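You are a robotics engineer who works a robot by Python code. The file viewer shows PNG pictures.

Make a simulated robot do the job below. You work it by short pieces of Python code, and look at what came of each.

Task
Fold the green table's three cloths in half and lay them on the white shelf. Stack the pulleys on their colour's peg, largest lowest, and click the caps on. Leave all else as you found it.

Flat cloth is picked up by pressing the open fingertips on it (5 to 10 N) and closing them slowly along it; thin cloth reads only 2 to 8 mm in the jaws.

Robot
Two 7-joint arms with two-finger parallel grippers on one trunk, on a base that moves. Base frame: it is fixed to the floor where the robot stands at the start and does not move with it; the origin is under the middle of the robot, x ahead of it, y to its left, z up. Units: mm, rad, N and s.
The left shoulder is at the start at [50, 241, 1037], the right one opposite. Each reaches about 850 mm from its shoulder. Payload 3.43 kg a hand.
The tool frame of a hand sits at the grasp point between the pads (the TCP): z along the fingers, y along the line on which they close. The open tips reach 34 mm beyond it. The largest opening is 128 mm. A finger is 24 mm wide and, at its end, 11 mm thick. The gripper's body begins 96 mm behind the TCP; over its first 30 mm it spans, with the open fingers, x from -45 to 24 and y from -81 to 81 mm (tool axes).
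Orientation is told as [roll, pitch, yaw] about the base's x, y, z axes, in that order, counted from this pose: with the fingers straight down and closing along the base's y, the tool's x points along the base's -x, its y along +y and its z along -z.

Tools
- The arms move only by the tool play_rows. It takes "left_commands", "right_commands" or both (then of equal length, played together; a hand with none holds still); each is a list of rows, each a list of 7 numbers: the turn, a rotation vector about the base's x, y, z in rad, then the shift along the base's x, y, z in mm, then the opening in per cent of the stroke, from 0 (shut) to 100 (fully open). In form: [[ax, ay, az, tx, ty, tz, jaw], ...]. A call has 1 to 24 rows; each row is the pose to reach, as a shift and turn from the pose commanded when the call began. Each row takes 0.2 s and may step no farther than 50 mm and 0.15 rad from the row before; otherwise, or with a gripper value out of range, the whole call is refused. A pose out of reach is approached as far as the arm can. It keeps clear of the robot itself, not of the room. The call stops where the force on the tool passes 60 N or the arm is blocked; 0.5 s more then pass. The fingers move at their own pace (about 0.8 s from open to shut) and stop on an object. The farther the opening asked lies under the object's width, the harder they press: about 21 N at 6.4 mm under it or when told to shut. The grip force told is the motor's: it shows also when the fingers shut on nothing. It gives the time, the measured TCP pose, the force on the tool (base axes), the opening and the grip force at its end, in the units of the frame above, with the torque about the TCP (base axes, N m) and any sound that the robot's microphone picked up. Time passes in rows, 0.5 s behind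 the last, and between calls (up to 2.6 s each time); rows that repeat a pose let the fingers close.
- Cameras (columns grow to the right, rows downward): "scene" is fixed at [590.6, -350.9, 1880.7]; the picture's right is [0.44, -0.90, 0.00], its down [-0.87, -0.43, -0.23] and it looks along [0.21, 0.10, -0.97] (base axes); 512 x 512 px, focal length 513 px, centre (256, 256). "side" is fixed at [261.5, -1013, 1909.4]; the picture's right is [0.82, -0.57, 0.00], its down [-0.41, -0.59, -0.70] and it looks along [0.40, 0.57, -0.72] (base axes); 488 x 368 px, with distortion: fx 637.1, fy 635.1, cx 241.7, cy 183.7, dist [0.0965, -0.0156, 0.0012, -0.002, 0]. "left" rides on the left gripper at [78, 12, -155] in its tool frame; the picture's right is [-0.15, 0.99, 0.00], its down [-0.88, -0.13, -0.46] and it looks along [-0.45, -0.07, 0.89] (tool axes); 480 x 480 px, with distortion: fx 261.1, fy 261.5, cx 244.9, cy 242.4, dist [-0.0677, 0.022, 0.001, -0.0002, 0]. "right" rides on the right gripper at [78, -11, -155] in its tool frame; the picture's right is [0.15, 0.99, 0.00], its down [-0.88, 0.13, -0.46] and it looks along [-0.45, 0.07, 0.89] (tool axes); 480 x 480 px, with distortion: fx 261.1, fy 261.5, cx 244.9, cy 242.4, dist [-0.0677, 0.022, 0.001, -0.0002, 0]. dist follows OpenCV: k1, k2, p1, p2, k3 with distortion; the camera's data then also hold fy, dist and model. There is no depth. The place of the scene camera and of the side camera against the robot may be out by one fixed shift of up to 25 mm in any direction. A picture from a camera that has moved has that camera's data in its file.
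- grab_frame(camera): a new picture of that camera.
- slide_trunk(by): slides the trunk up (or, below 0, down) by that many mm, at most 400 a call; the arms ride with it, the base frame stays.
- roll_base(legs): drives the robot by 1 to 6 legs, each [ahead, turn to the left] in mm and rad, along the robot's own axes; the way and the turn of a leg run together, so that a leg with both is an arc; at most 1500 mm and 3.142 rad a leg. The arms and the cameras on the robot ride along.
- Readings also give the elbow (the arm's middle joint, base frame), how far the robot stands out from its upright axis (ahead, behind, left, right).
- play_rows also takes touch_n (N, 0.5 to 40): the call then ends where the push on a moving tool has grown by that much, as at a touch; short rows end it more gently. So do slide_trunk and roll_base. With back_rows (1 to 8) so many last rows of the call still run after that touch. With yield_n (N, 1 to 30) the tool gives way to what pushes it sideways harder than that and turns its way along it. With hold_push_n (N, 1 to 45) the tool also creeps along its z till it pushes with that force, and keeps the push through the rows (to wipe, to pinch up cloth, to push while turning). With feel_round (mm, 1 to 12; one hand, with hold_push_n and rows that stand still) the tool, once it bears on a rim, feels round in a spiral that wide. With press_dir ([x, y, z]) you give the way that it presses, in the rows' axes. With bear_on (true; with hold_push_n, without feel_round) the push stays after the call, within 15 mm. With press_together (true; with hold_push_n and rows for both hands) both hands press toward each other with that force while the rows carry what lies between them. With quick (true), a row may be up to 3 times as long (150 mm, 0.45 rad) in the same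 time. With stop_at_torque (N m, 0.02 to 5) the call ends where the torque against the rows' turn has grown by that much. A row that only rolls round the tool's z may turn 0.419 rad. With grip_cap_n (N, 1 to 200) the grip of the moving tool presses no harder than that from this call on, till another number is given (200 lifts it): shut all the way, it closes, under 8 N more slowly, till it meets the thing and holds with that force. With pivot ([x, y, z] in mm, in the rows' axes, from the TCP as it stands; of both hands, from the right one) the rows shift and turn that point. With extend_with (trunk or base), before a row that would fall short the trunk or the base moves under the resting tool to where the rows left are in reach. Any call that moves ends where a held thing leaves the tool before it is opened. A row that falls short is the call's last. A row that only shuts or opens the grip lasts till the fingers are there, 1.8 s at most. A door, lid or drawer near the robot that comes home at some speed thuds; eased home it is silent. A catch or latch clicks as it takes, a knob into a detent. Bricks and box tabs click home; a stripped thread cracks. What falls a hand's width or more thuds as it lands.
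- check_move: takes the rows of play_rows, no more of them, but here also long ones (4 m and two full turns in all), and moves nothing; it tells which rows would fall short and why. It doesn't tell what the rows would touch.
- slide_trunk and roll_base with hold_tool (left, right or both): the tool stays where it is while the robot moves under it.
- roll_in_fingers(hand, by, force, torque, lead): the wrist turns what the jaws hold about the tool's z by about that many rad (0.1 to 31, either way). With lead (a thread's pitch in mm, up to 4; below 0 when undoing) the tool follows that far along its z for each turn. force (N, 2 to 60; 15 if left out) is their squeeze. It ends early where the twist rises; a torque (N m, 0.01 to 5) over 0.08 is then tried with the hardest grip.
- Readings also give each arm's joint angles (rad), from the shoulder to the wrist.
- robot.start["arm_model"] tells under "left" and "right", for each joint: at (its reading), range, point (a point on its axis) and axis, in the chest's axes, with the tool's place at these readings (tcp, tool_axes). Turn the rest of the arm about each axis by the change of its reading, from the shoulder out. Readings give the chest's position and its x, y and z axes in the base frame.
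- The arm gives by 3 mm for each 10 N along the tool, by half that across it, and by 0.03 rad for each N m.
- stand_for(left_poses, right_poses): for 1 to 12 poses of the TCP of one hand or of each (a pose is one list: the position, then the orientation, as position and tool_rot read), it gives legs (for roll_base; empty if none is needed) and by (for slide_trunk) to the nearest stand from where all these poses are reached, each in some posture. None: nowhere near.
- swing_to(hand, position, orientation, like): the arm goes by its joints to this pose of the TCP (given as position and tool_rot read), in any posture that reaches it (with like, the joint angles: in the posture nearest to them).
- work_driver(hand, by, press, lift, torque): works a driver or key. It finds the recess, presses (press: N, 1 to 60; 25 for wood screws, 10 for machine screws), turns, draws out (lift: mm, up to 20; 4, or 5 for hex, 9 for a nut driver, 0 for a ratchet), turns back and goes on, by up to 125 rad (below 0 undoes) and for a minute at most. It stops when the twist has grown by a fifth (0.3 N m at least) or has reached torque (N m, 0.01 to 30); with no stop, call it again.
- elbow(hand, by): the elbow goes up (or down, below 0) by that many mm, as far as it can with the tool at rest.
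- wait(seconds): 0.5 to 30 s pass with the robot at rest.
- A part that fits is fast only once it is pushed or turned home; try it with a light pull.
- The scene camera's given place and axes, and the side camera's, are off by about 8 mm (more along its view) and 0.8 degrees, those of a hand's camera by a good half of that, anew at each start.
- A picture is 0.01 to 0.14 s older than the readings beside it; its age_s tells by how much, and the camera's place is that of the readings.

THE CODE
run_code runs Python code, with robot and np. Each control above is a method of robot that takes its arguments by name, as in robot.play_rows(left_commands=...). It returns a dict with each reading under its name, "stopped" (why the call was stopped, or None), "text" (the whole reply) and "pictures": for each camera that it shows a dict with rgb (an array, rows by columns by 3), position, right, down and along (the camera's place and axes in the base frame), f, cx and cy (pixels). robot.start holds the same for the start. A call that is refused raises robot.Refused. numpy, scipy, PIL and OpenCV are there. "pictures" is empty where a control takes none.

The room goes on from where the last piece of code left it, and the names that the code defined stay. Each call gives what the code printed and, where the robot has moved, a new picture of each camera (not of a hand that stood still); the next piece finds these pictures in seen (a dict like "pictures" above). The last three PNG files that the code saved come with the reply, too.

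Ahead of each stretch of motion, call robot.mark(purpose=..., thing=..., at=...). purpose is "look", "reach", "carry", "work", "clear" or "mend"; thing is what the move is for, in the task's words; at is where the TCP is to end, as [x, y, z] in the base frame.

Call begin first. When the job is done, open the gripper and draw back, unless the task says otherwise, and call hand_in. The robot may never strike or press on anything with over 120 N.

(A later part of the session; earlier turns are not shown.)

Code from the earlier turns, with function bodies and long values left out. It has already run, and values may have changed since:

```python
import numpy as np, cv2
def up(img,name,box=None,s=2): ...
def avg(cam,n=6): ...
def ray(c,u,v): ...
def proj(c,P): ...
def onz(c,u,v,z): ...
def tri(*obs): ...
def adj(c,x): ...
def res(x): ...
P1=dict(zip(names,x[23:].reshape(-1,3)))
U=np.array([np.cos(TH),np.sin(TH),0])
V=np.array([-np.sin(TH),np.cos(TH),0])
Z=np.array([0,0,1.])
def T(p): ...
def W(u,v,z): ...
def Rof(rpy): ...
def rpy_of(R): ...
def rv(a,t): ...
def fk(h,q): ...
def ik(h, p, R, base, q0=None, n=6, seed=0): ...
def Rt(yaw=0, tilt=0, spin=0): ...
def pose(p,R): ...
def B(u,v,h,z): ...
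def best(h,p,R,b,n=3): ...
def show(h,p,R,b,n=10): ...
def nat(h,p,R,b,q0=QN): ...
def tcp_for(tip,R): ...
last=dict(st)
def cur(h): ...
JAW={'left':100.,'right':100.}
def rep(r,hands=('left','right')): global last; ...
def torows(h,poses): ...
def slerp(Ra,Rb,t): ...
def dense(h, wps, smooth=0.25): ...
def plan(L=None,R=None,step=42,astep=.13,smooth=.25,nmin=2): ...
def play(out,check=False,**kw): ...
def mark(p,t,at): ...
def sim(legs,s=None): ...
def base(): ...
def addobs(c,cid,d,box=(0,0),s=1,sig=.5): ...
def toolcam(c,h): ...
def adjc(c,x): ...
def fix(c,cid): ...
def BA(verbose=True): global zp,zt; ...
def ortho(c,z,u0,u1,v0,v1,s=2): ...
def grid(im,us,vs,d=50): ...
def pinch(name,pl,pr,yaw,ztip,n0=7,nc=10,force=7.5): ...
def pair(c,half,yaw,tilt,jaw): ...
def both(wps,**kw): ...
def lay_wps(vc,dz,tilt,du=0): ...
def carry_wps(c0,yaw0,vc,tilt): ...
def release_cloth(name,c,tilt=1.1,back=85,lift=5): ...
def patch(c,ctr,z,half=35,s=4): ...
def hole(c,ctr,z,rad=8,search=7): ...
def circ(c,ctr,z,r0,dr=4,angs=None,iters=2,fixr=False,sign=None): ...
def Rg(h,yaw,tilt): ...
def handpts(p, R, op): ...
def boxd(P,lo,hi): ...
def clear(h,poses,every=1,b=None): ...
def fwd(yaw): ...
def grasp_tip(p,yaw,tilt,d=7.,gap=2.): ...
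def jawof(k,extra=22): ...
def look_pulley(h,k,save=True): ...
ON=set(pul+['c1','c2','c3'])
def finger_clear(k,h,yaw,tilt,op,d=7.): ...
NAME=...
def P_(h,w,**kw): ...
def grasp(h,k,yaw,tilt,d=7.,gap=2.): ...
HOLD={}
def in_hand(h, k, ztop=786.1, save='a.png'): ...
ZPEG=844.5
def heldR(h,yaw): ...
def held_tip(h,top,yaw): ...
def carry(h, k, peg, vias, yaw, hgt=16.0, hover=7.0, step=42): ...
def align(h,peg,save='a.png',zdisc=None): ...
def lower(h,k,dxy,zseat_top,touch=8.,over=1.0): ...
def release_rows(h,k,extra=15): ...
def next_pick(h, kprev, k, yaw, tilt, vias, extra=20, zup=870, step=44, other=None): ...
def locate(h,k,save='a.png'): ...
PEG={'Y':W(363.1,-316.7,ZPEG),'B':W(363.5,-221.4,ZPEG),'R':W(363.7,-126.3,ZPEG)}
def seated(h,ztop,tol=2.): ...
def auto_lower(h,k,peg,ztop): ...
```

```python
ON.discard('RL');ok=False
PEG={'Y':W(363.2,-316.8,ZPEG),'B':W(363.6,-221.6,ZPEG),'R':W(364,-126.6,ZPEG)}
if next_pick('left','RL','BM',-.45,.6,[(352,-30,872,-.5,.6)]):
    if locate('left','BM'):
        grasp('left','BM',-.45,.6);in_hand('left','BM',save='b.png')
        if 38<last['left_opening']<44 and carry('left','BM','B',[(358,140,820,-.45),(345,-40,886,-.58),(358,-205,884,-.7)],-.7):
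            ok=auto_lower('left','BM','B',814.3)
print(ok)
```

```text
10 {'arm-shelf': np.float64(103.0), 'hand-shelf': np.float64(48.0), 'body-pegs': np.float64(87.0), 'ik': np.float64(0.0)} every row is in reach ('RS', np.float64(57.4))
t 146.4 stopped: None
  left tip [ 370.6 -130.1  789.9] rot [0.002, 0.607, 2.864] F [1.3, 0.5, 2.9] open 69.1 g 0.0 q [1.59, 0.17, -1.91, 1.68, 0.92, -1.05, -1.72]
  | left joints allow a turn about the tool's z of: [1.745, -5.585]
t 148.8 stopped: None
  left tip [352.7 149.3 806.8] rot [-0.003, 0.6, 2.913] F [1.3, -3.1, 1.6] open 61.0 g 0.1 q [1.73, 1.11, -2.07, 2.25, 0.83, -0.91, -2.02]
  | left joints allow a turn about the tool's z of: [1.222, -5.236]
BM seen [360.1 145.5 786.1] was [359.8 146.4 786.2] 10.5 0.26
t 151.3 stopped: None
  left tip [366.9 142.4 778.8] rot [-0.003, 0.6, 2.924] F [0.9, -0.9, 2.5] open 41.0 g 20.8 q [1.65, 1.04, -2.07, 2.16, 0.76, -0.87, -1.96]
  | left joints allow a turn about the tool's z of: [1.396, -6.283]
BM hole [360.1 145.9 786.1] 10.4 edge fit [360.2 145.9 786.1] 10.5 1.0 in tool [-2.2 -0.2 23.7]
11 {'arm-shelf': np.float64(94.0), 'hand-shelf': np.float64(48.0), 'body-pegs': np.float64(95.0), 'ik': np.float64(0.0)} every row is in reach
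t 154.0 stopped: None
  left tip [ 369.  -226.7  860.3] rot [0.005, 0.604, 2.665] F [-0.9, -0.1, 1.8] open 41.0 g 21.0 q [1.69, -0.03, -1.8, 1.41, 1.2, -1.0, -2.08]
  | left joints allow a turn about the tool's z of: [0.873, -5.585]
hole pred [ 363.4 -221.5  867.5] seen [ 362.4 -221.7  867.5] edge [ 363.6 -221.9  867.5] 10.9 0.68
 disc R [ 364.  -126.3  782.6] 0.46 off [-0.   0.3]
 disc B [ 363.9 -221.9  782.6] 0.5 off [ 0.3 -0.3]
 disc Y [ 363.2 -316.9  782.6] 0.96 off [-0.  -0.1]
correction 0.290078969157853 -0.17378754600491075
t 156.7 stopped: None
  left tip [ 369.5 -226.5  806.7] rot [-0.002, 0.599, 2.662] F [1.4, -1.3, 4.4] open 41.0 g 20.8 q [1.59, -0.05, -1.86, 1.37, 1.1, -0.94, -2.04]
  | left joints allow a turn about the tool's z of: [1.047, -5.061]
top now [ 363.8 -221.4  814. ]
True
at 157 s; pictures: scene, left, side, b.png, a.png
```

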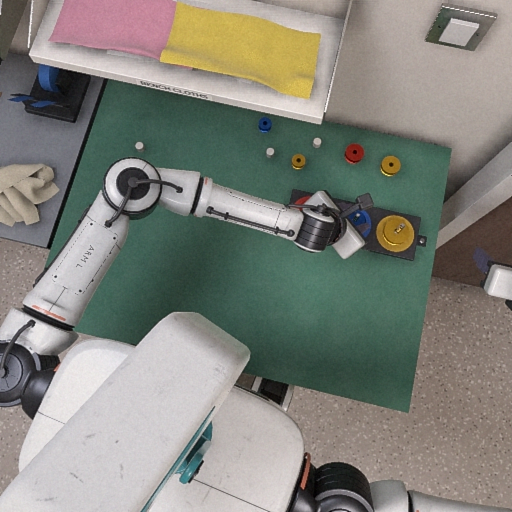

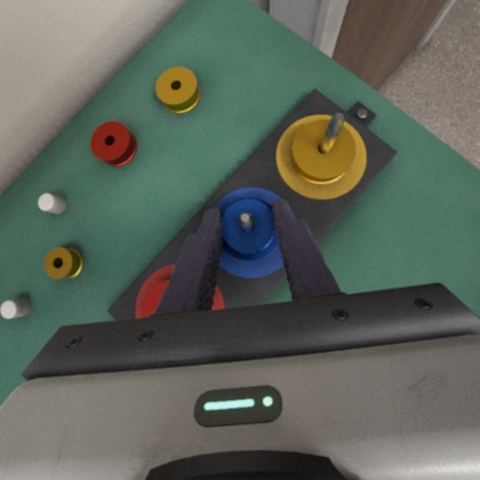

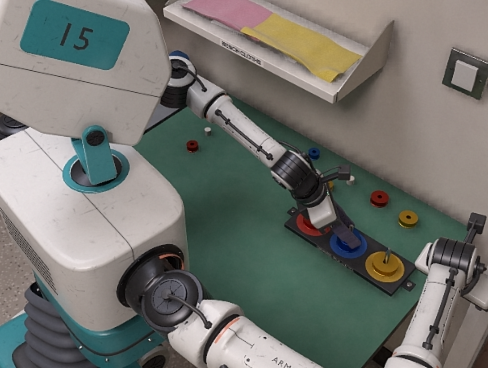

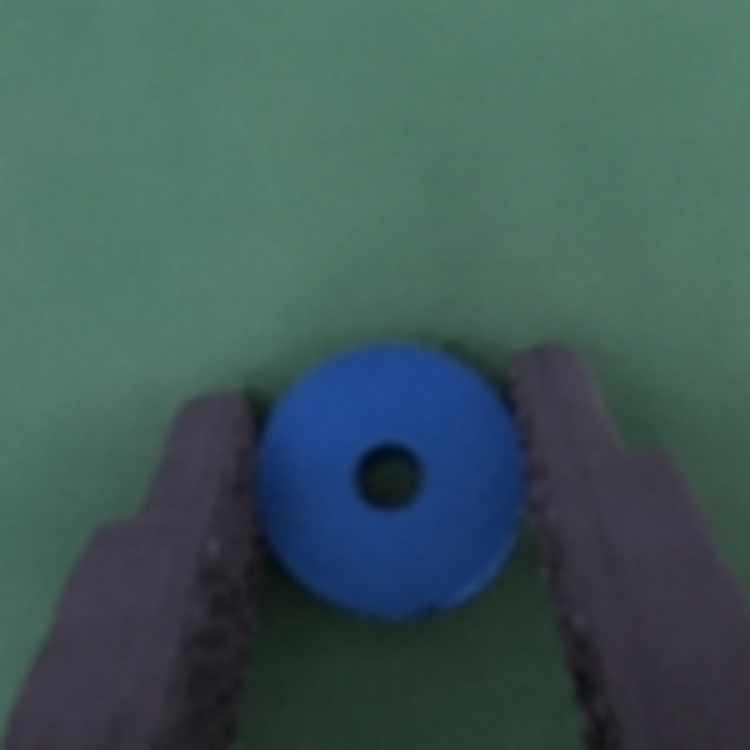

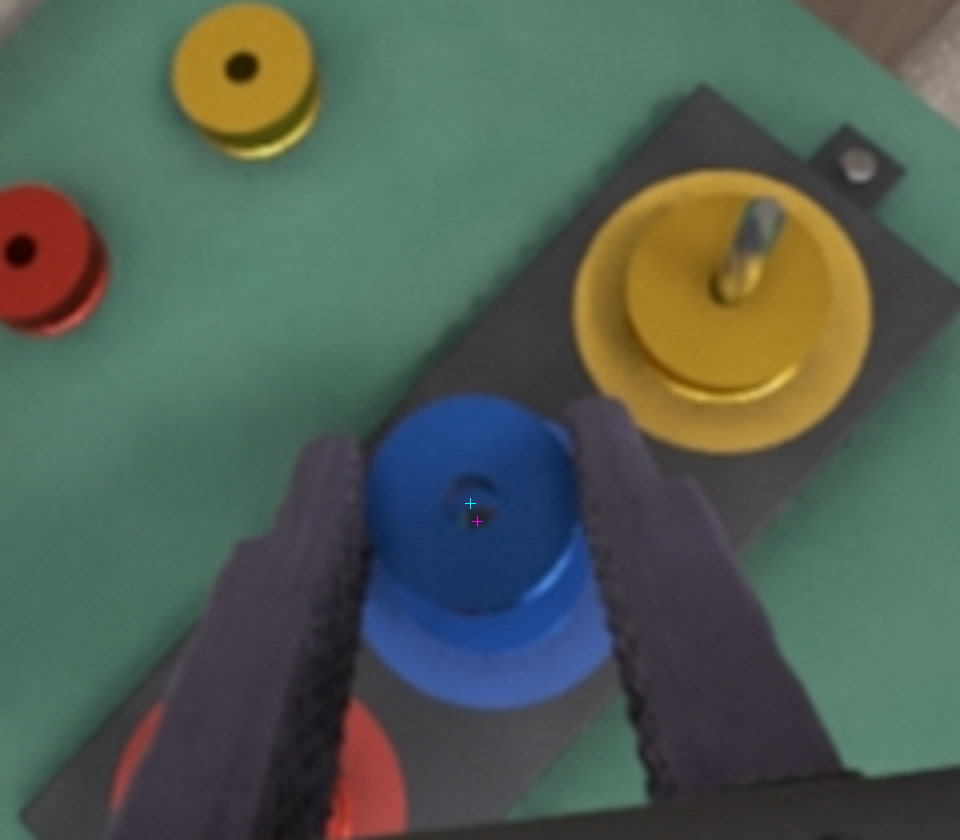

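```python
ON.discard('BM');ok=False
if next_pick('left','BM','BS',-.2,.74,[(372,-85,872,-.45,.68),(455,5,828,-.25,.74)]):
    if locate('left','BS'):
        grasp('left','BS',-.2,.74);in_hand('left','BS',save='b.png')
        if 26<last['left_opening']<32 and carry('left','BS','B',[(535,21,816,-.2),(440,-5,838,-.35),(362,-80,888,-.55),(358,-205,884,-.7)],-.7):
            ok=auto_lower('left','BS','B',830.2)
print(ok)
```

```text
11 {'arm-shelf': np.float64(28.0), 'hand-shelf': np.float64(27.0), 'body-pegs': np.float64(68.0), 'ik': np.float64(0.0)} every row is in reach ('c2', np.float64(25.8))
t 157.8 stopped: None
  left tip [ 369.4 -226.5  805.6] rot [-0.002, 0.599, 2.662] F [1.3, -1.7, 3.4] open 57.1 g 0.0 q [1.59, -0.05, -1.87, 1.37, 1.1, -0.94, -2.04]
  | left joints allow a turn about the tool's z of: [1.047, -5.061]
t 160.5 stopped: None
  left tip [545.6  20.5 808.5] rot [0.004, 0.742, -3.108] F [-0.5, -0.8, -0.1] open 50.0 g 0.1 q [1.6, 0.42, -1.96, 1.43, 0.87, -0.88, -1.78]
  | left joints allow a turn about the tool's z of: [1.571, -6.109]
BS seen [552.3  17.7 786.1] was [552.4  18.7 786. ] 10.1 0.11
t 162.6 stopped: None
  left tip [559.3  16.  779.8] rot [-0.007, 0.738, -3.115] F [1.3, -1.4, 2.7] open 28.4 g 21.6 q [1.56, 0.35, -1.99, 1.31, 0.87, -0.82, -1.78]
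  | left joints allow a turn about the tool's z of: [1.571, -6.109]
BS hole [552.4  17.7 786.1] 9.9 edge fit [552.7  17.5 786.1] 10.5 1.0 in tool [-1.1 -0.3 24.5]
11 {'arm-shelf': np.float64(33.0), 'hand-shelf': np.float64(22.0), 'body-pegs': np.float64(82.0), 'ik': np.float64(0.0)} every row is in reach
t 165.2 stopped: None
  left tip [ 368.7 -227.5  861.2] rot [0.002, 0.738, 2.665] F [1.0, -0.8, 2.4] open 28.4 g 21.5 q [1.68, 0.02, -1.86, 1.54, 0.96, -0.94, -1.86]
  | left joints allow a turn about the tool's z of: [1.396, -4.712]
hole pred [ 363.4 -222.6  867.5] seen [ 363.4 -223.   867.5] edge [ 363.5 -223.1  867.5] 10.8 1.0
 disc R [ 363.7 -126.6  782.6] 0.47 off [-0.3 -0. ]
 disc B [ 363.7 -222.   782.6] 0.4 off [ 0.1 -0.4]
 disc Y [ 363.2 -317.2  782.6] 0.93 off [ 0.  -0.4]
correction 0.07156921991194076 0.7430267369823514
t 167.3 stopped: None
  left tip [ 368.9 -225.8  823.9] rot [0.002, 0.74, 2.665] F [1.7, -0.9, 4.2] open 28.4 g 21.1 q [1.61, 0.01, -1.9, 1.52, 0.87, -0.91, -1.82]
  | left joints allow a turn about the tool's z of: [1.571, -4.712]
top now [ 363.6 -220.9  830.1]
True
at 167 s; pictures: scene, left, side, b.png, a.png
```

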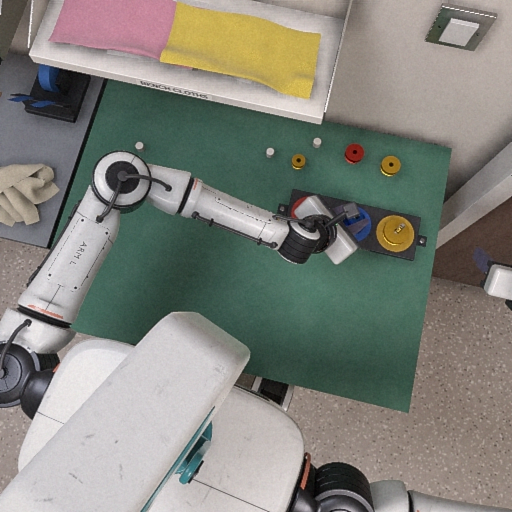

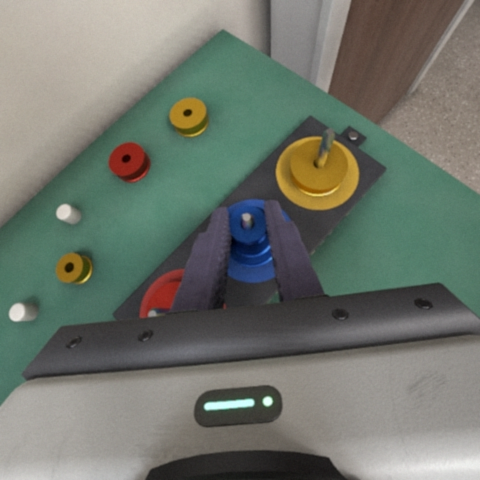

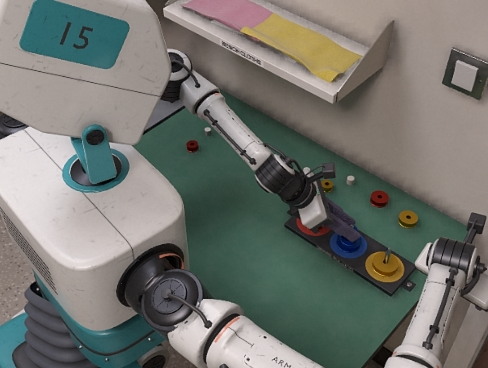

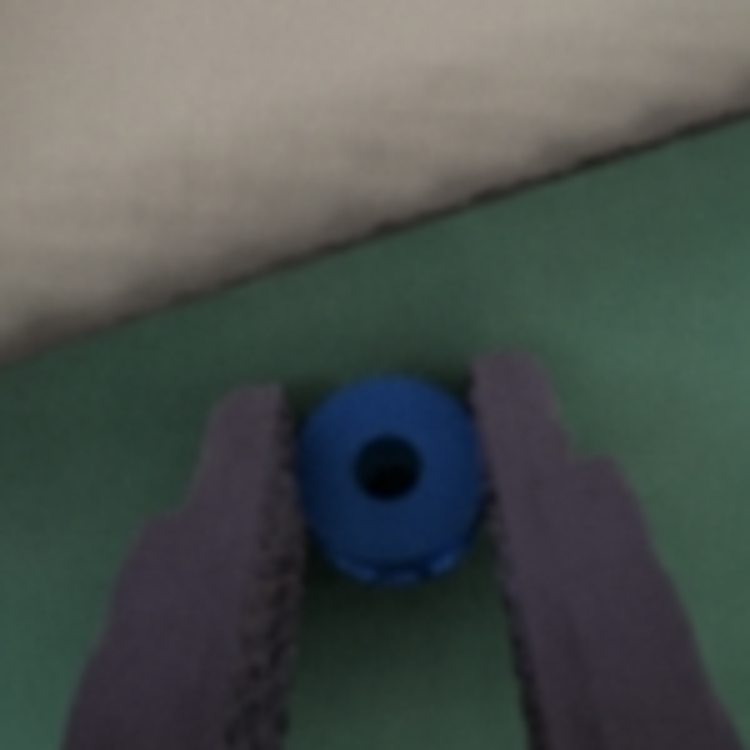

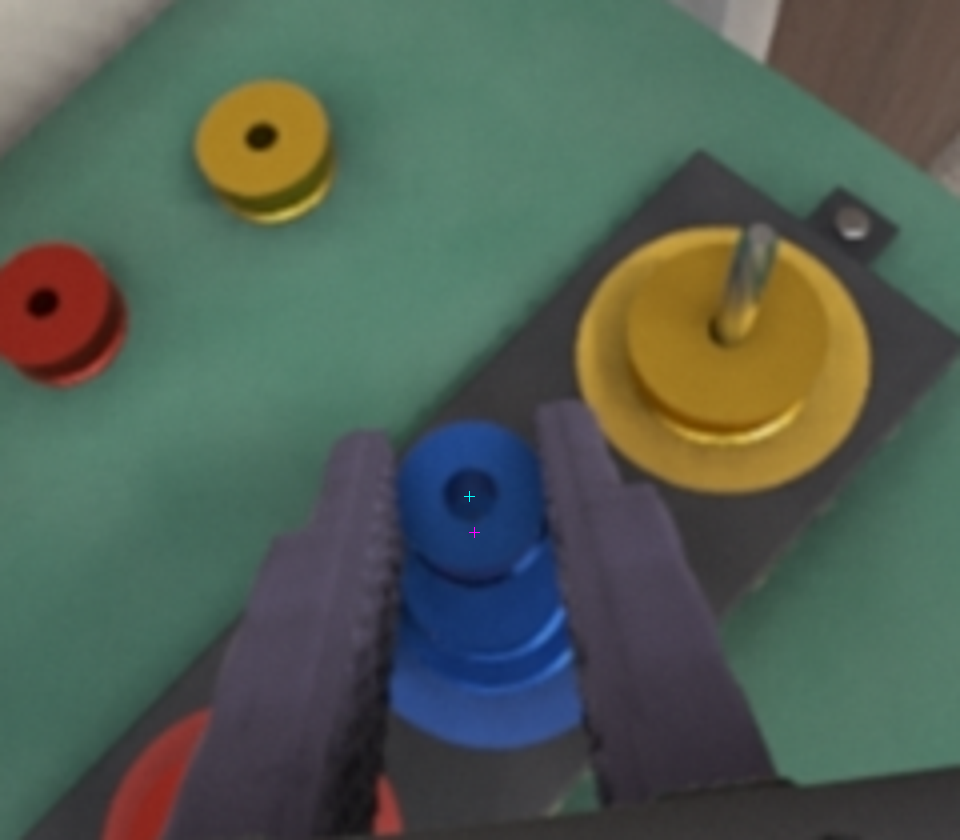

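```python
ON.discard('BS')
def pick_wps(h,kprev,k,yaw,tilt,vias,extra=20,zup=870):
    R=Rg(h,yaw,tilt);g=grasp_tip(P1[k],yaw,tilt);j=jawof(k,extra);w=[];tp,Rc=cur(h);tip=tp+34*Rc[:,2]
    if kprev: w.append((np.r_[tip[:2],max(zup,tip[2]+15)],Rc,JAW[h]))
    print(k,finger_clear(k,h,yaw,tilt,j*1.28))
    return w+[(W(*v[:3]),Rg(h,v[3],v[4]),j) for v in vias]+[(g-fwd(yaw)*14+Z*28,R,j)]
def let_go(h,k,extra=15):
    rows,j0=release_rows(h,k,extra);mark('clear',NAME[k],cur(h)[0]+Z*50);play({h:rows})
def hands_gap(o):
    m=1e9
    for a,b in zip(o['left'],o['right']):
        A=np.r_[handpts(a[0],a[1],a[2]*1.28),[a[0]-236*a[1][:,2]]];Bq=np.r_[handpts(b[0],b[1],b[2]*1.28),[b[0]-236*b[1][:,2]]]
        m=min(m,np.linalg.norm(A[:,None]-Bq[None],axis=2).min())
    return round(m)
def run2(o,purpose,thing,h):
    cl={k:clear(k,v) for k,v in o.items()};t=play(o,check=True);gap=hands_gap(o) if len(o)==2 else 999;print(len(o[h]),cl,t,gap)
    if t.startswith('every') and gap>70 and all(c['arm-shelf']>0 and c['hand-shelf']>10 and c['body-pegs']>5 for c in cl.values()):
        mark(purpose,thing,o[h][-1][0]);play(o);return True
    return False
let_go('left','BS')
o=plan(L=pick_wps('left','BS','RS',-.2,.55,[(350,-80,880,-.55,.68),(350,170,850,-.3,.58)]),
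       R=pick_wps('right',None,'RM',0,.55,[(335,-475,897,0,.55),(420,-380,878,0,.55),(490,-260,840,0,.55)]),step=44,smooth=.2)
if run2(o,'reach',NAME['RM'],'right'):
    okr=locate('right','RM');okl=locate('left','RS','b.png')
```

```text
t 168.4 stopped: None
  left tip [ 368.8 -225.8  822.8] rot [0.002, 0.74, 2.656] F [1.1, -1.0, 2.8] open 45.4 g 0.1 q [1.61, 0.01, -1.91, 1.52, 0.87, -0.9, -1.82]
  | left joints allow a turn about the tool's z of: [1.571, -4.712]
RS ('c1', np.float64(39.3))
RM ('YM', np.float64(15.9))
14 {'left': {'arm-shelf': np.float64(111.0), 'hand-shelf': np.float64(64.0), 'body-pegs': np.float64(72.0), 'ik': np.float64(0.0)}, 'right': {'arm-shelf': np.float64(47.0), 'hand-shelf': np.float64(61.0), 'body-pegs': np.float64(59.0), 'ik': np.float64(0.0)}} every row is in reach 159
t 171.7 stopped: None
  left tip [357.4 274.8 806.8] rot [-0.002, 0.55, -3.112] F [1.7, -2.5, 2.3] open 48.4 g 0.3 q [1.83, 1.41, -2.14, 2.22, 0.95, -0.95, -2.16]
  right tip [ 521.4 -195.   805.9] rot [0.004, 0.546, -2.913] F [-0.1, 1.0, -0.1] open 61.6 g 0.0 q [1.59, 0.32, -1.87, 1.16, 1.28, -0.91, -2.27]
  | left joints allow a turn about the tool's z of: [0.873, -5.236]
  | right joints allow a turn about the tool's z of: [6.109, -0.698]
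RM seen [ 527.6 -196.4  786.1] was [ 528.7 -194.8  786.2] 10.4 0.02
RS seen [365.2 272.1 786.1] was [364.8 273.1 786.3] 10.4 0.2
at 172 s; pictures: scene, right, left, side, a.png, b.png
```

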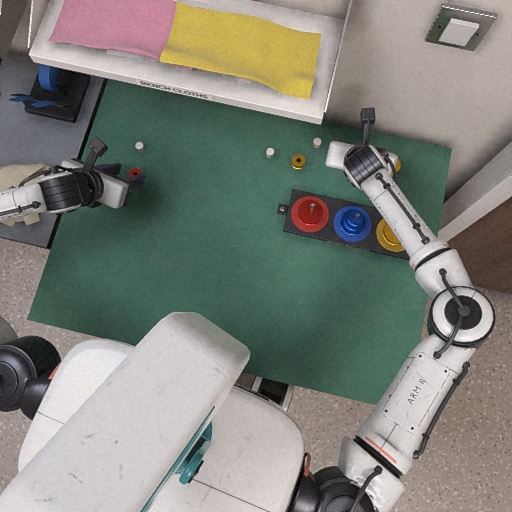

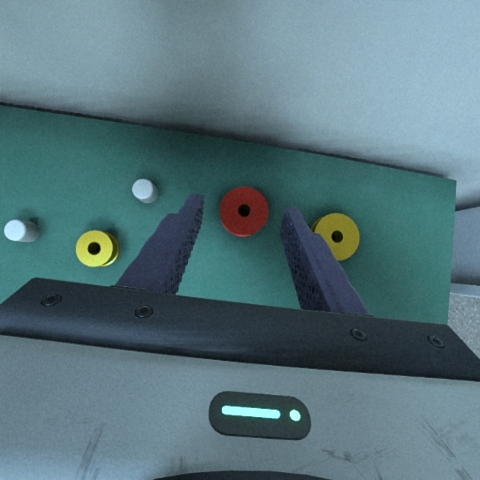

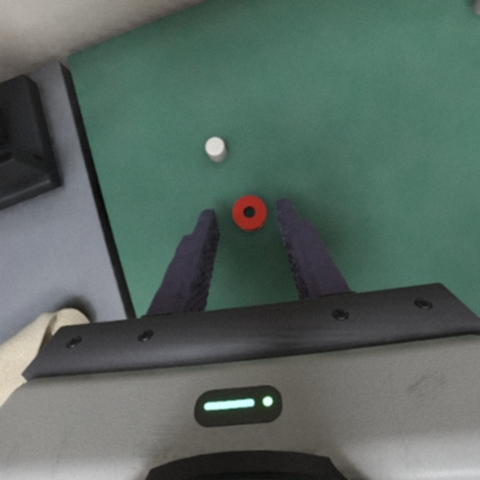

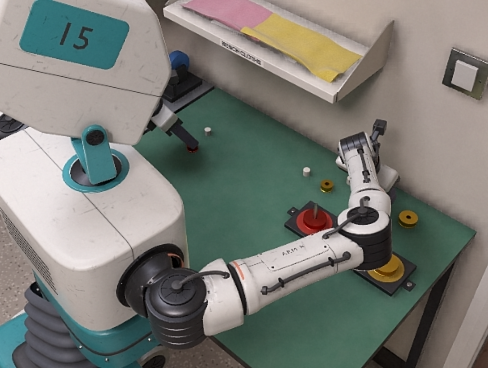

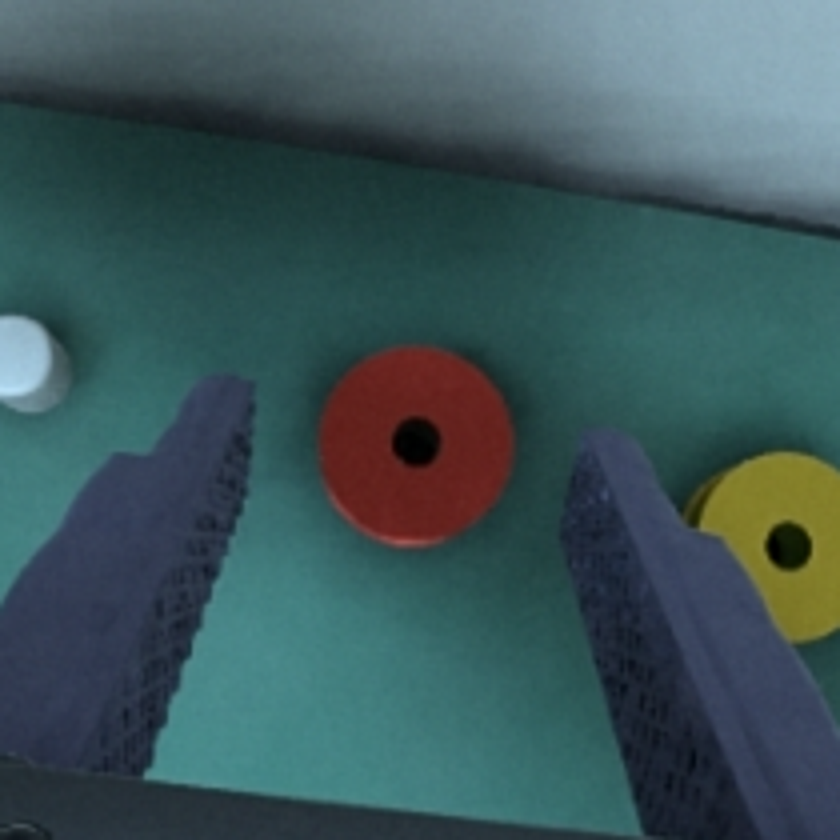

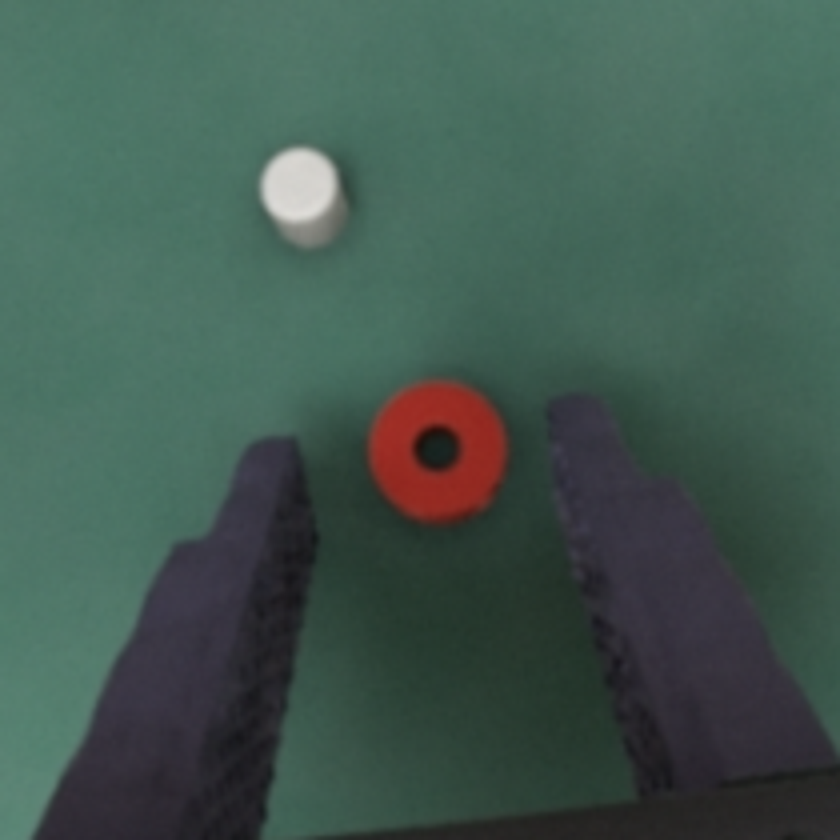

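```python
def grasp2(a,b):
    w={}
    for h,k,yaw,tilt in(a,b):
        R=Rg(h,yaw,tilt);w[h]=[(grasp_tip(P1[k],yaw,tilt),R,JAW[h])]
    o=plan(L=w['left'],R=w['right'],step=14,nmin=3)
    for h in o: o[h]+=[(o[h][-1][0],o[h][-1][1],0)]*3
    mark('reach',NAME[a[1]],o[a[0]][-1][0]);return play(o)
grasp2(('right','RM',0,.55),('left','RS',-.2,.55))
in_hand('right','RM',save='b.png');in_hand('left','RS',save=None)
if 38<last['right_opening']<44 and carry('right','RM','R',[(518,-196,816,0),(430,-180,874,.1),(372,-135,884,.2)],.2):
    hp_,dsc,c_=align('right','R')
```

```text
t 173.9 stopped: None
  left tip [372.3 270.2 778. ] rot [-0.004, 0.55, -3.112] F [0.9, 0.1, 1.6] open 28.3 g 21.4 q [1.75, 1.32, -2.15, 2.14, 0.87, -0.87, -2.09]
  right tip [ 535.  -195.9  778.6] rot [0.0, 0.553, -2.915] F [0.0, 0.0, -0.3] open 40.9 g 21.8 q [1.52, 0.27, -1.87, 1.05, 1.28, -0.86, -2.32]
  | left joints allow a turn about the tool's z of: [1.047, -5.236]
  | right joints allow a turn about the tool's z of: [6.109, -0.698]
RM hole [ 527.5 -196.   786.1] 10.6 edge fit [ 527.5 -196.   786.1] 10.7 1.0 in tool [-2.4  0.1 23.6]
RS hole [364.7 271.9 786.1] 10.5 edge fit [364.8 271.8 786.1] 10.5 1.0 in tool [-2.5 -0.2 23. ]
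7 {'arm-shelf': np.float64(49.0), 'hand-shelf': np.float64(26.0), 'body-pegs': np.float64(59.0), 'ik': np.float64(0.0)} every row is in reach
t 175.8 stopped: None
  right tip [ 370.7 -125.4  860.2] rot [-0.002, 0.553, -2.716] F [1.0, -0.1, -0.5] open 40.9 g 20.5 q [1.78, 0.53, -1.89, 1.91, 1.15, -1.05, -1.95]
  | right joints allow a turn about the tool's z of: [6.283, -1.222]
hole pred [ 363.3 -127.1  867.7] seen [ 362.2 -126.4  867.7] edge [ 363.3 -126.8  867.7] 11.0 0.86
 disc R [ 363.2 -127.1  782.6] 0.43 off [-0.8 -0.5]
 disc B [ 361.6 -221.4  782.6] 0.52 off [-2.   0.2]
 disc Y [ 361.1 -316.7  782.6] 0.58 off [-2.1  0.1]
at 176 s; pictures: scene, right, left, side, b.png, a.png
```

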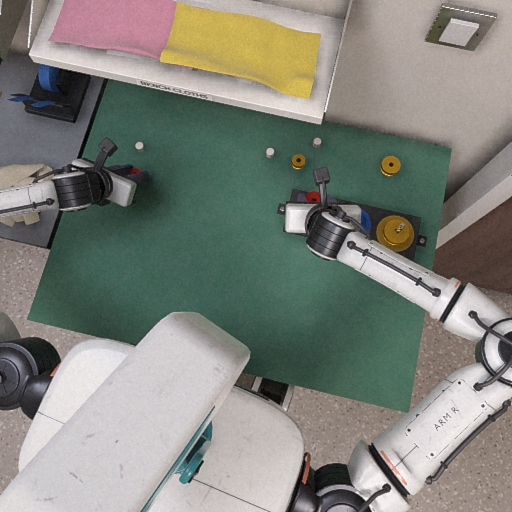

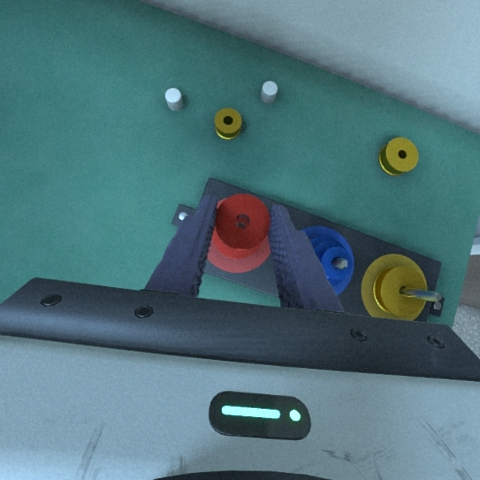

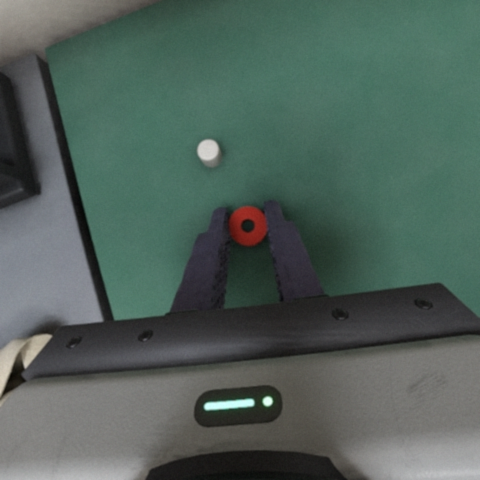

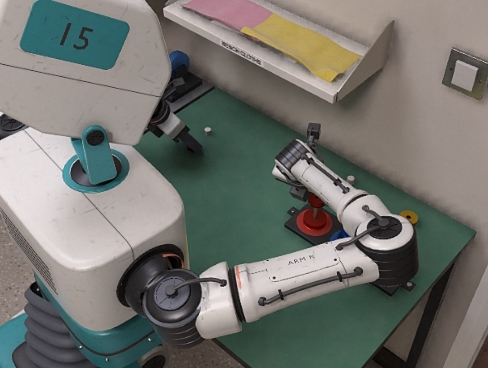

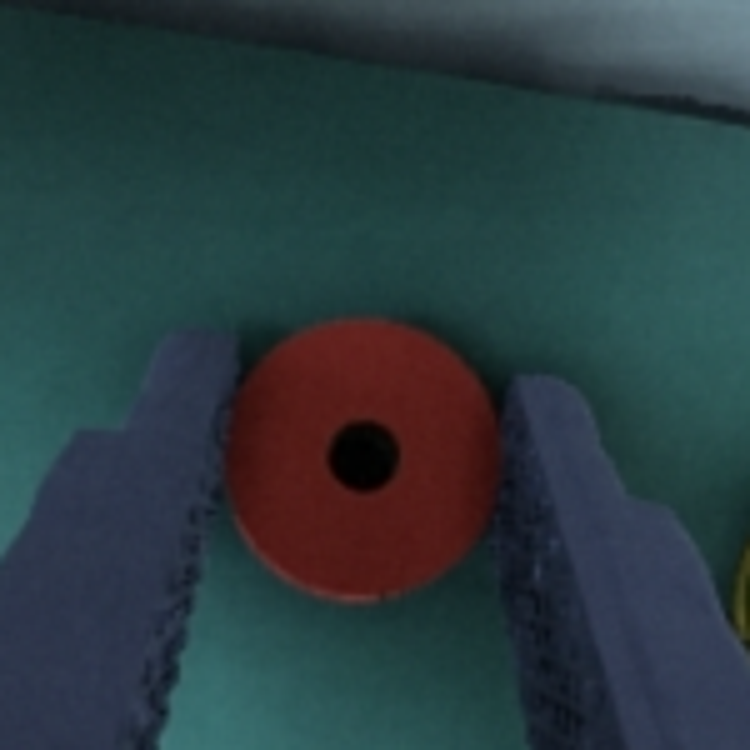

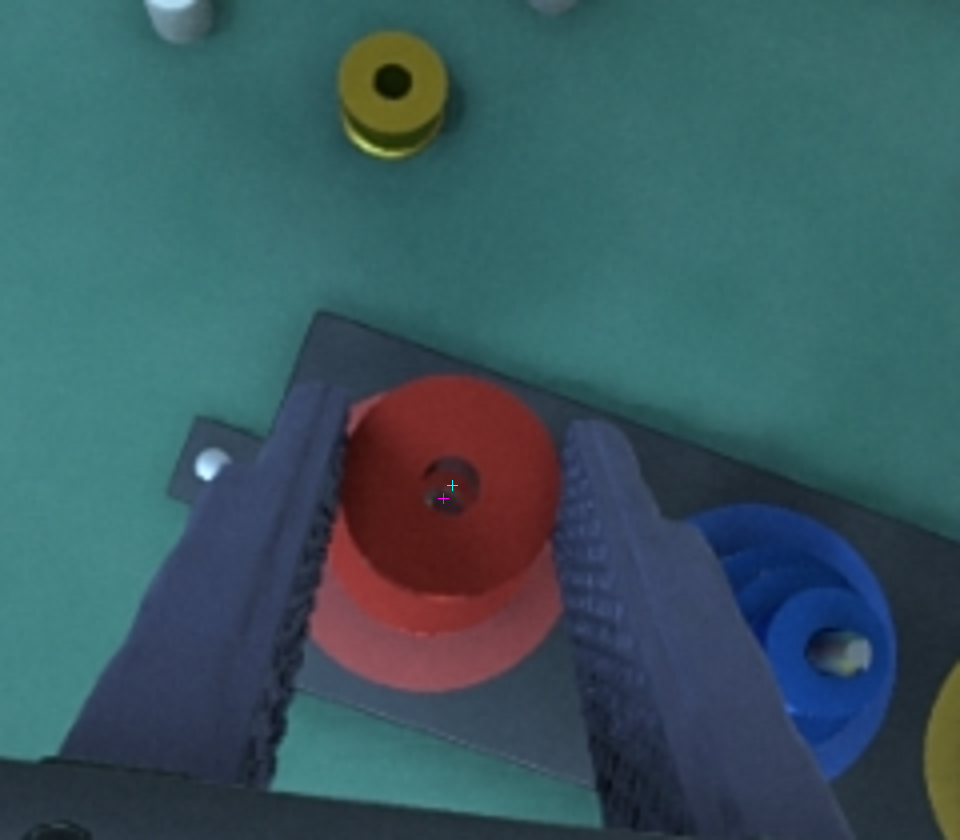

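```python
lower('right','RM',-.5*U,814.3)
def carry_wps2(h,peg,vias,yaw,hgt=16.,hover=7.,off=(0,0)):
    w=[(*held_tip(h,W(*v[:3]),v[3]),0) for v in vias]
    top=np.r_[(PEG[peg]+off[0]*U+off[1]*V)[:2],ZPEG+hover+hgt];return w+[(*held_tip(h,top,yaw),0)]
ok=False
if seated('right',814.3):
    ON.discard('RM');ON.discard('RS');let_go('right','RM')
    o=plan(L=carry_wps2('left','R',[(364,268,815,-.2),(355,120,865,-.33),(358,-40,886,-.45),(362,-115,882,-.5)],-.5),
           R=pick_wps('right','RM','YM',-.05,.55,[(420,-215,872,.05,.55),(490,-275,830,-.05,.55)]),step=44,smooth=.2)
    if run2(o,'carry',NAME['RS'],'left'):
        ok=auto_lower('left','RS','R',830.2);print(ok)
        okr=locate('right','YM','b.png')
```

```text
t 178.5 stopped: None
  right tip [ 370.6 -125.7  806.6] rot [-0.002, 0.553, -2.716] F [0.3, -0.5, -0.8] open 40.9 g 21.4 q [1.67, 0.51, -1.94, 1.88, 1.0, -1.0, -1.88]
  | right joints allow a turn about the tool's z of: [6.109, -1.571]
top now [ 363.3 -127.4  814.1]
t 179.4 stopped: None
  right tip [ 370.6 -125.7  805.5] rot [-0.002, 0.553, -2.716] F [0.4, -0.2, -0.9] open 56.9 g 0.0 q [1.67, 0.51, -1.94, 1.88, 1.0, -1.0, -1.88]
  | right joints allow a turn about the tool's z of: [6.109, -1.571]
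YM ('c3', np.float64(114.9))
12 {'left': {'arm-shelf': np.float64(91.0), 'hand-shelf': np.float64(35.0), 'body-pegs': np.float64(125.0), 'ik': np.float64(0.0)}, 'right': {'arm-shelf': np.float64(100.0), 'hand-shelf': np.float64(43.0), 'body-pegs': np.float64(51.0), 'ik': np.float64(0.0)}} every row is in reach 66
at 179 s; pictures: scene, right, side
```

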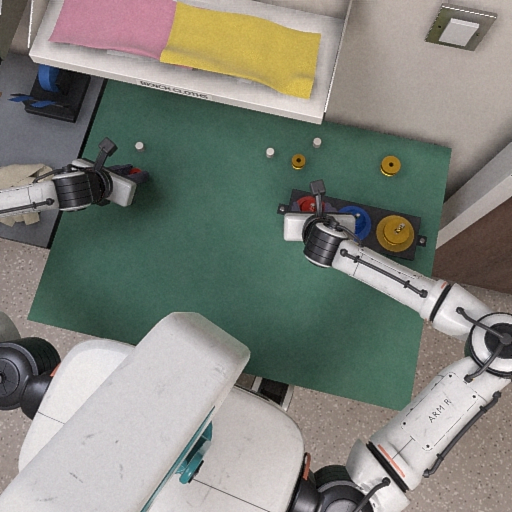

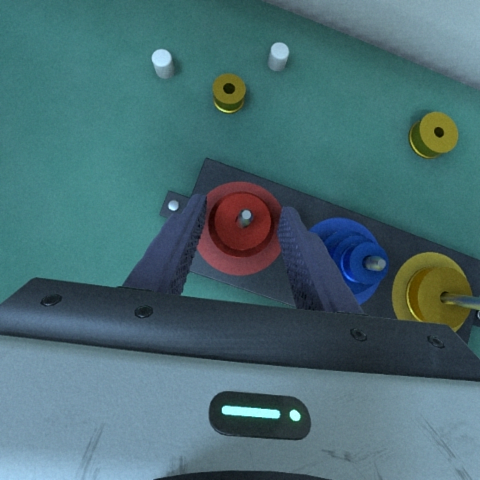

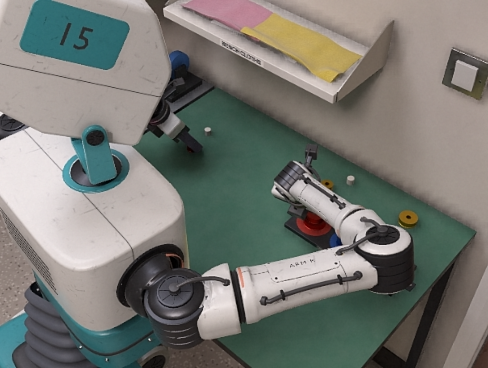

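```python
def hands_gap(o):
    m=1e9
    for a,b in zip(o['left'],o['right']):
        S=[]
        for p,R,j in(a,b):
            H=handpts(p,R,j*1.28);S.append((np.r_[H,[p-236*R[:,2],p-180*R[:,2]]],np.r_[np.zeros(len(H)),60,48]))
        m=min(m,(np.linalg.norm(S[0][0][:,None]-S[1][0][None],axis=2)-S[0][1][:,None]-S[1][1][None]).min())
    return round(m)
o=plan(L=carry_wps2('left','R',[(364,268,815,-.2),(355,130,862,-.28),(358,-30,886,-.35),(362,-115,882,-.38)],-.38),
       R=pick_wps('right','RM','YM',.3,.55,[(420,-235,872,.25,.55),(490,-288,830,.3,.55)]),step=44,smooth=.2)
print(hands_gap(o))
if run2(o,'carry',NAME['RS'],'left'):
    ok=auto_lower('left','RS','R',830.2);print(ok)
    okr=locate('right','YM','b.png')
```

```text
YM ('c3', np.float64(118.9))
94
12 {'left': {'arm-shelf': np.float64(97.0), 'hand-shelf': np.float64(38.0), 'body-pegs': np.float64(126.0), 'ik': np.float64(0.0)}, 'right': {'arm-shelf': np.float64(106.0), 'hand-shelf': np.float64(48.0), 'body-pegs': np.float64(45.0), 'ik': np.float64(1.0)}} every row is in reach 94
t 182.3 stopped: None
  left tip [ 371.3 -130.1  859.7] rot [-0.002, 0.551, 2.978] F [1.5, -0.5, 3.0] open 28.3 g 20.8 q [1.75, 0.13, -1.84, 1.64, 1.17, -1.18, -1.73]
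  right tip [ 511.5 -281.4  806.7] rot [-0.004, 0.546, -2.616] F [0.7, -0.1, 0.5] open 62.8 g 0.1 q [1.57, 0.56, -1.84, 1.15, 1.6, -0.78, -2.97]
  | left joints allow a turn about the tool's z of: [1.396, -5.585]
  | right joints allow a turn about the tool's z of: [5.934, 0.0]
hole pred [ 364.1 -127.   867.8] seen [ 363.3 -127.2  867.8] edge [ 364.3 -128.1  867.8] 10.1 0.72
 disc R [ 363.7 -126.9  782.6] 0.57 off [-0.3 -0.3]
 disc B [ 363.4 -221.9  782.6] 0.99 off [-0.2 -0.3]
 disc Y [ 363.  -317.1  782.6] 0.97 off [-0.2 -0.3]
correction -0.30730298313730703 0.09679420961451418
t 184.4 stopped: None
  left tip [ 370.9 -129.6  822. ] rot [-0.002, 0.551, 2.978] F [2.5, -0.6, 2.0] open 28.3 g 21.3 q [1.68, 0.12, -1.88, 1.63, 1.09, -1.14, -1.69]
  | left joints allow a turn about the tool's z of: [1.396, -5.76]
top now [ 363.7 -126.5  830.1]
True
YM seen [ 516.1 -281.7  786.1] was [ 518.1 -279.9  786.1] 10.3 0.04
at 184 s; pictures: scene, right, left, side, a.png, b.png
```

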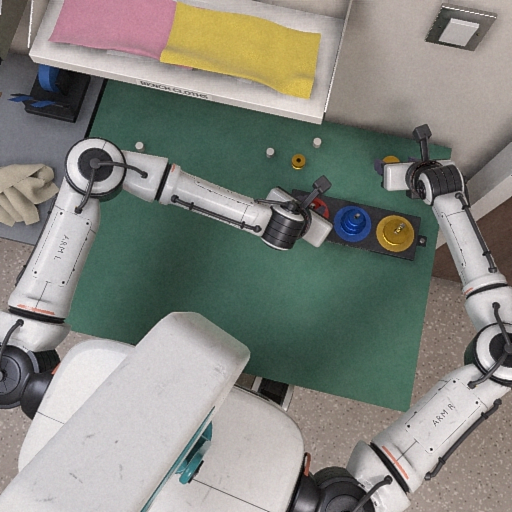

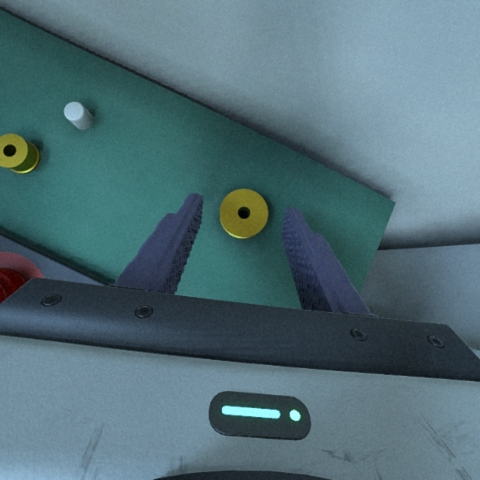

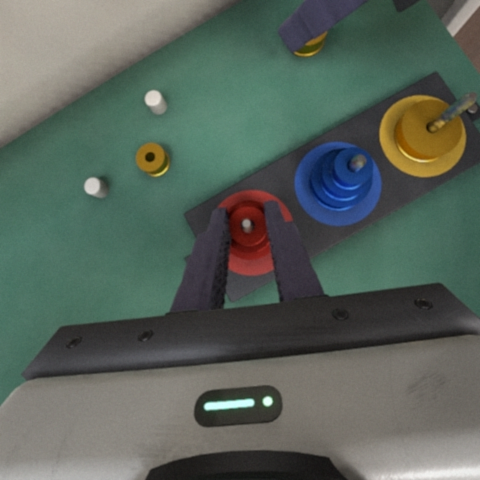

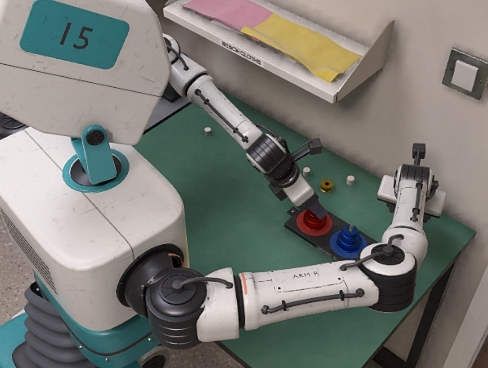

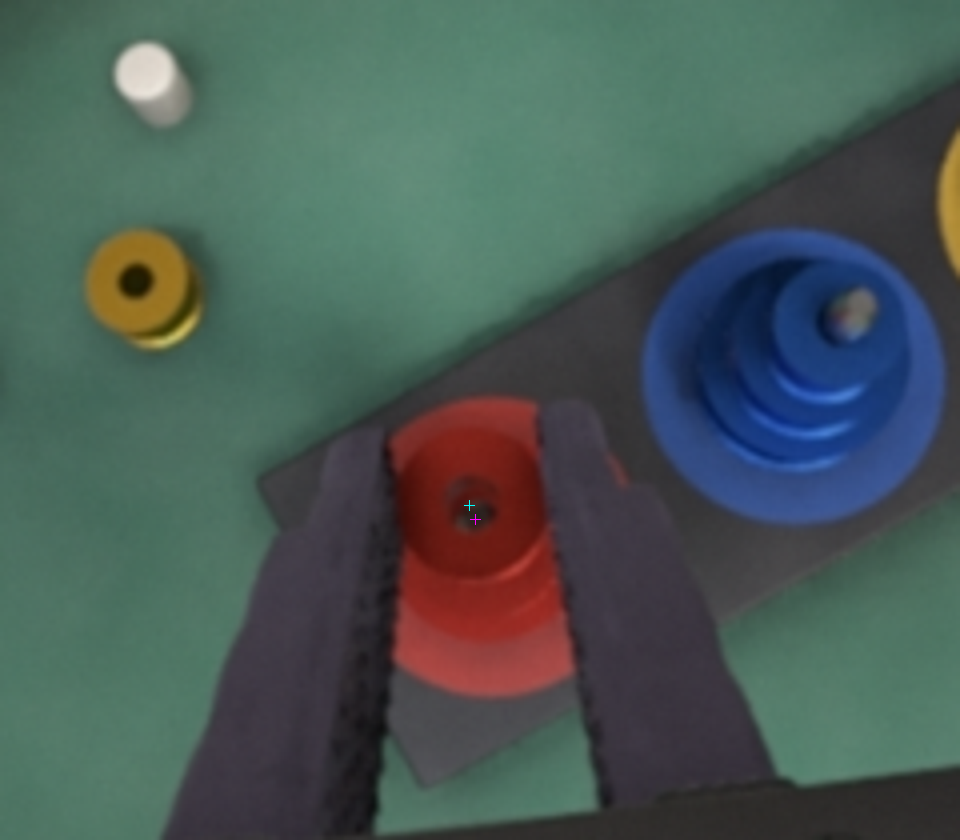

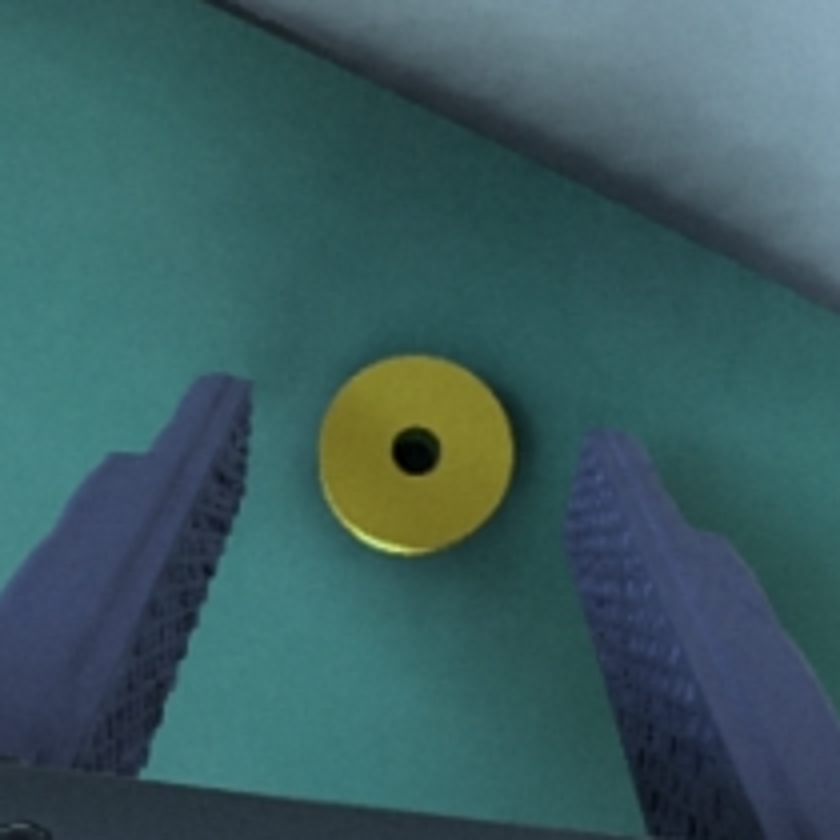

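```python
grasp('right','YM',.14,.55);in_hand('right','YM',save=None)
ok=False
if 38<last['right_opening']<44:
    ON.discard('YM');let_go('left','RS')
    o=plan(L=pick_wps('left','RS','c1',-.1,.42,[(350,20,868,-.3,.5),(375,220,835,-.15,.44)],extra=18,zup=866),
           R=carry_wps2('right','Y',[(512,-283,812,.12),(470,-292,845,.06),(410,-308,884,0),(368,-316,882,-.05)],-.05,off=(-1.2,-.2)),step=44,smooth=.2)
    if run2(o,'carry',NAME['YM'],'right'):
        hp_,dsc,c_=align('right','Y')
```

```text
t 186.8 stopped: None
  right tip [ 522.6 -280.8  777.8] rot [0.0, 0.555, -2.779] F [-0.1, 0.0, -1.0] open 40.3 g 21.3 q [1.54, 0.49, -1.89, 1.11, 1.45, -0.74, -2.69]
  | right joints allow a turn about the tool's z of: [5.76, -0.175]
YM hole [ 516.  -281.6  786.1] 10.3 edge fit [ 516.2 -281.7  786.1] 10.6 1.0 in tool [-1.2  0.  23.5]
t 188.0 stopped: None
  left tip [ 370.7 -129.6  820.9] rot [-0.002, 0.551, 2.978] F [2.1, 0.0, 1.1] open 45.4 g 0.1 q [1.68, 0.12, -1.88, 1.63, 1.09, -1.14, -1.69]
  | left joints allow a turn about the tool's z of: [1.396, -5.76]
c1 ('c2', np.float64(249.7))
13 {'left': {'arm-shelf': np.float64(46.0), 'hand-shelf': np.float64(24.0), 'body-pegs': np.float64(112.0), 'ik': np.float64(0.0)}, 'right': {'arm-shelf': np.float64(147.0), 'hand-shelf': np.float64(135.0), 'body-pegs': np.float64(42.0), 'ik': np.float64(0.0)}} every row is in reach 70
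at 188 s; pictures: scene, right, left, side
```

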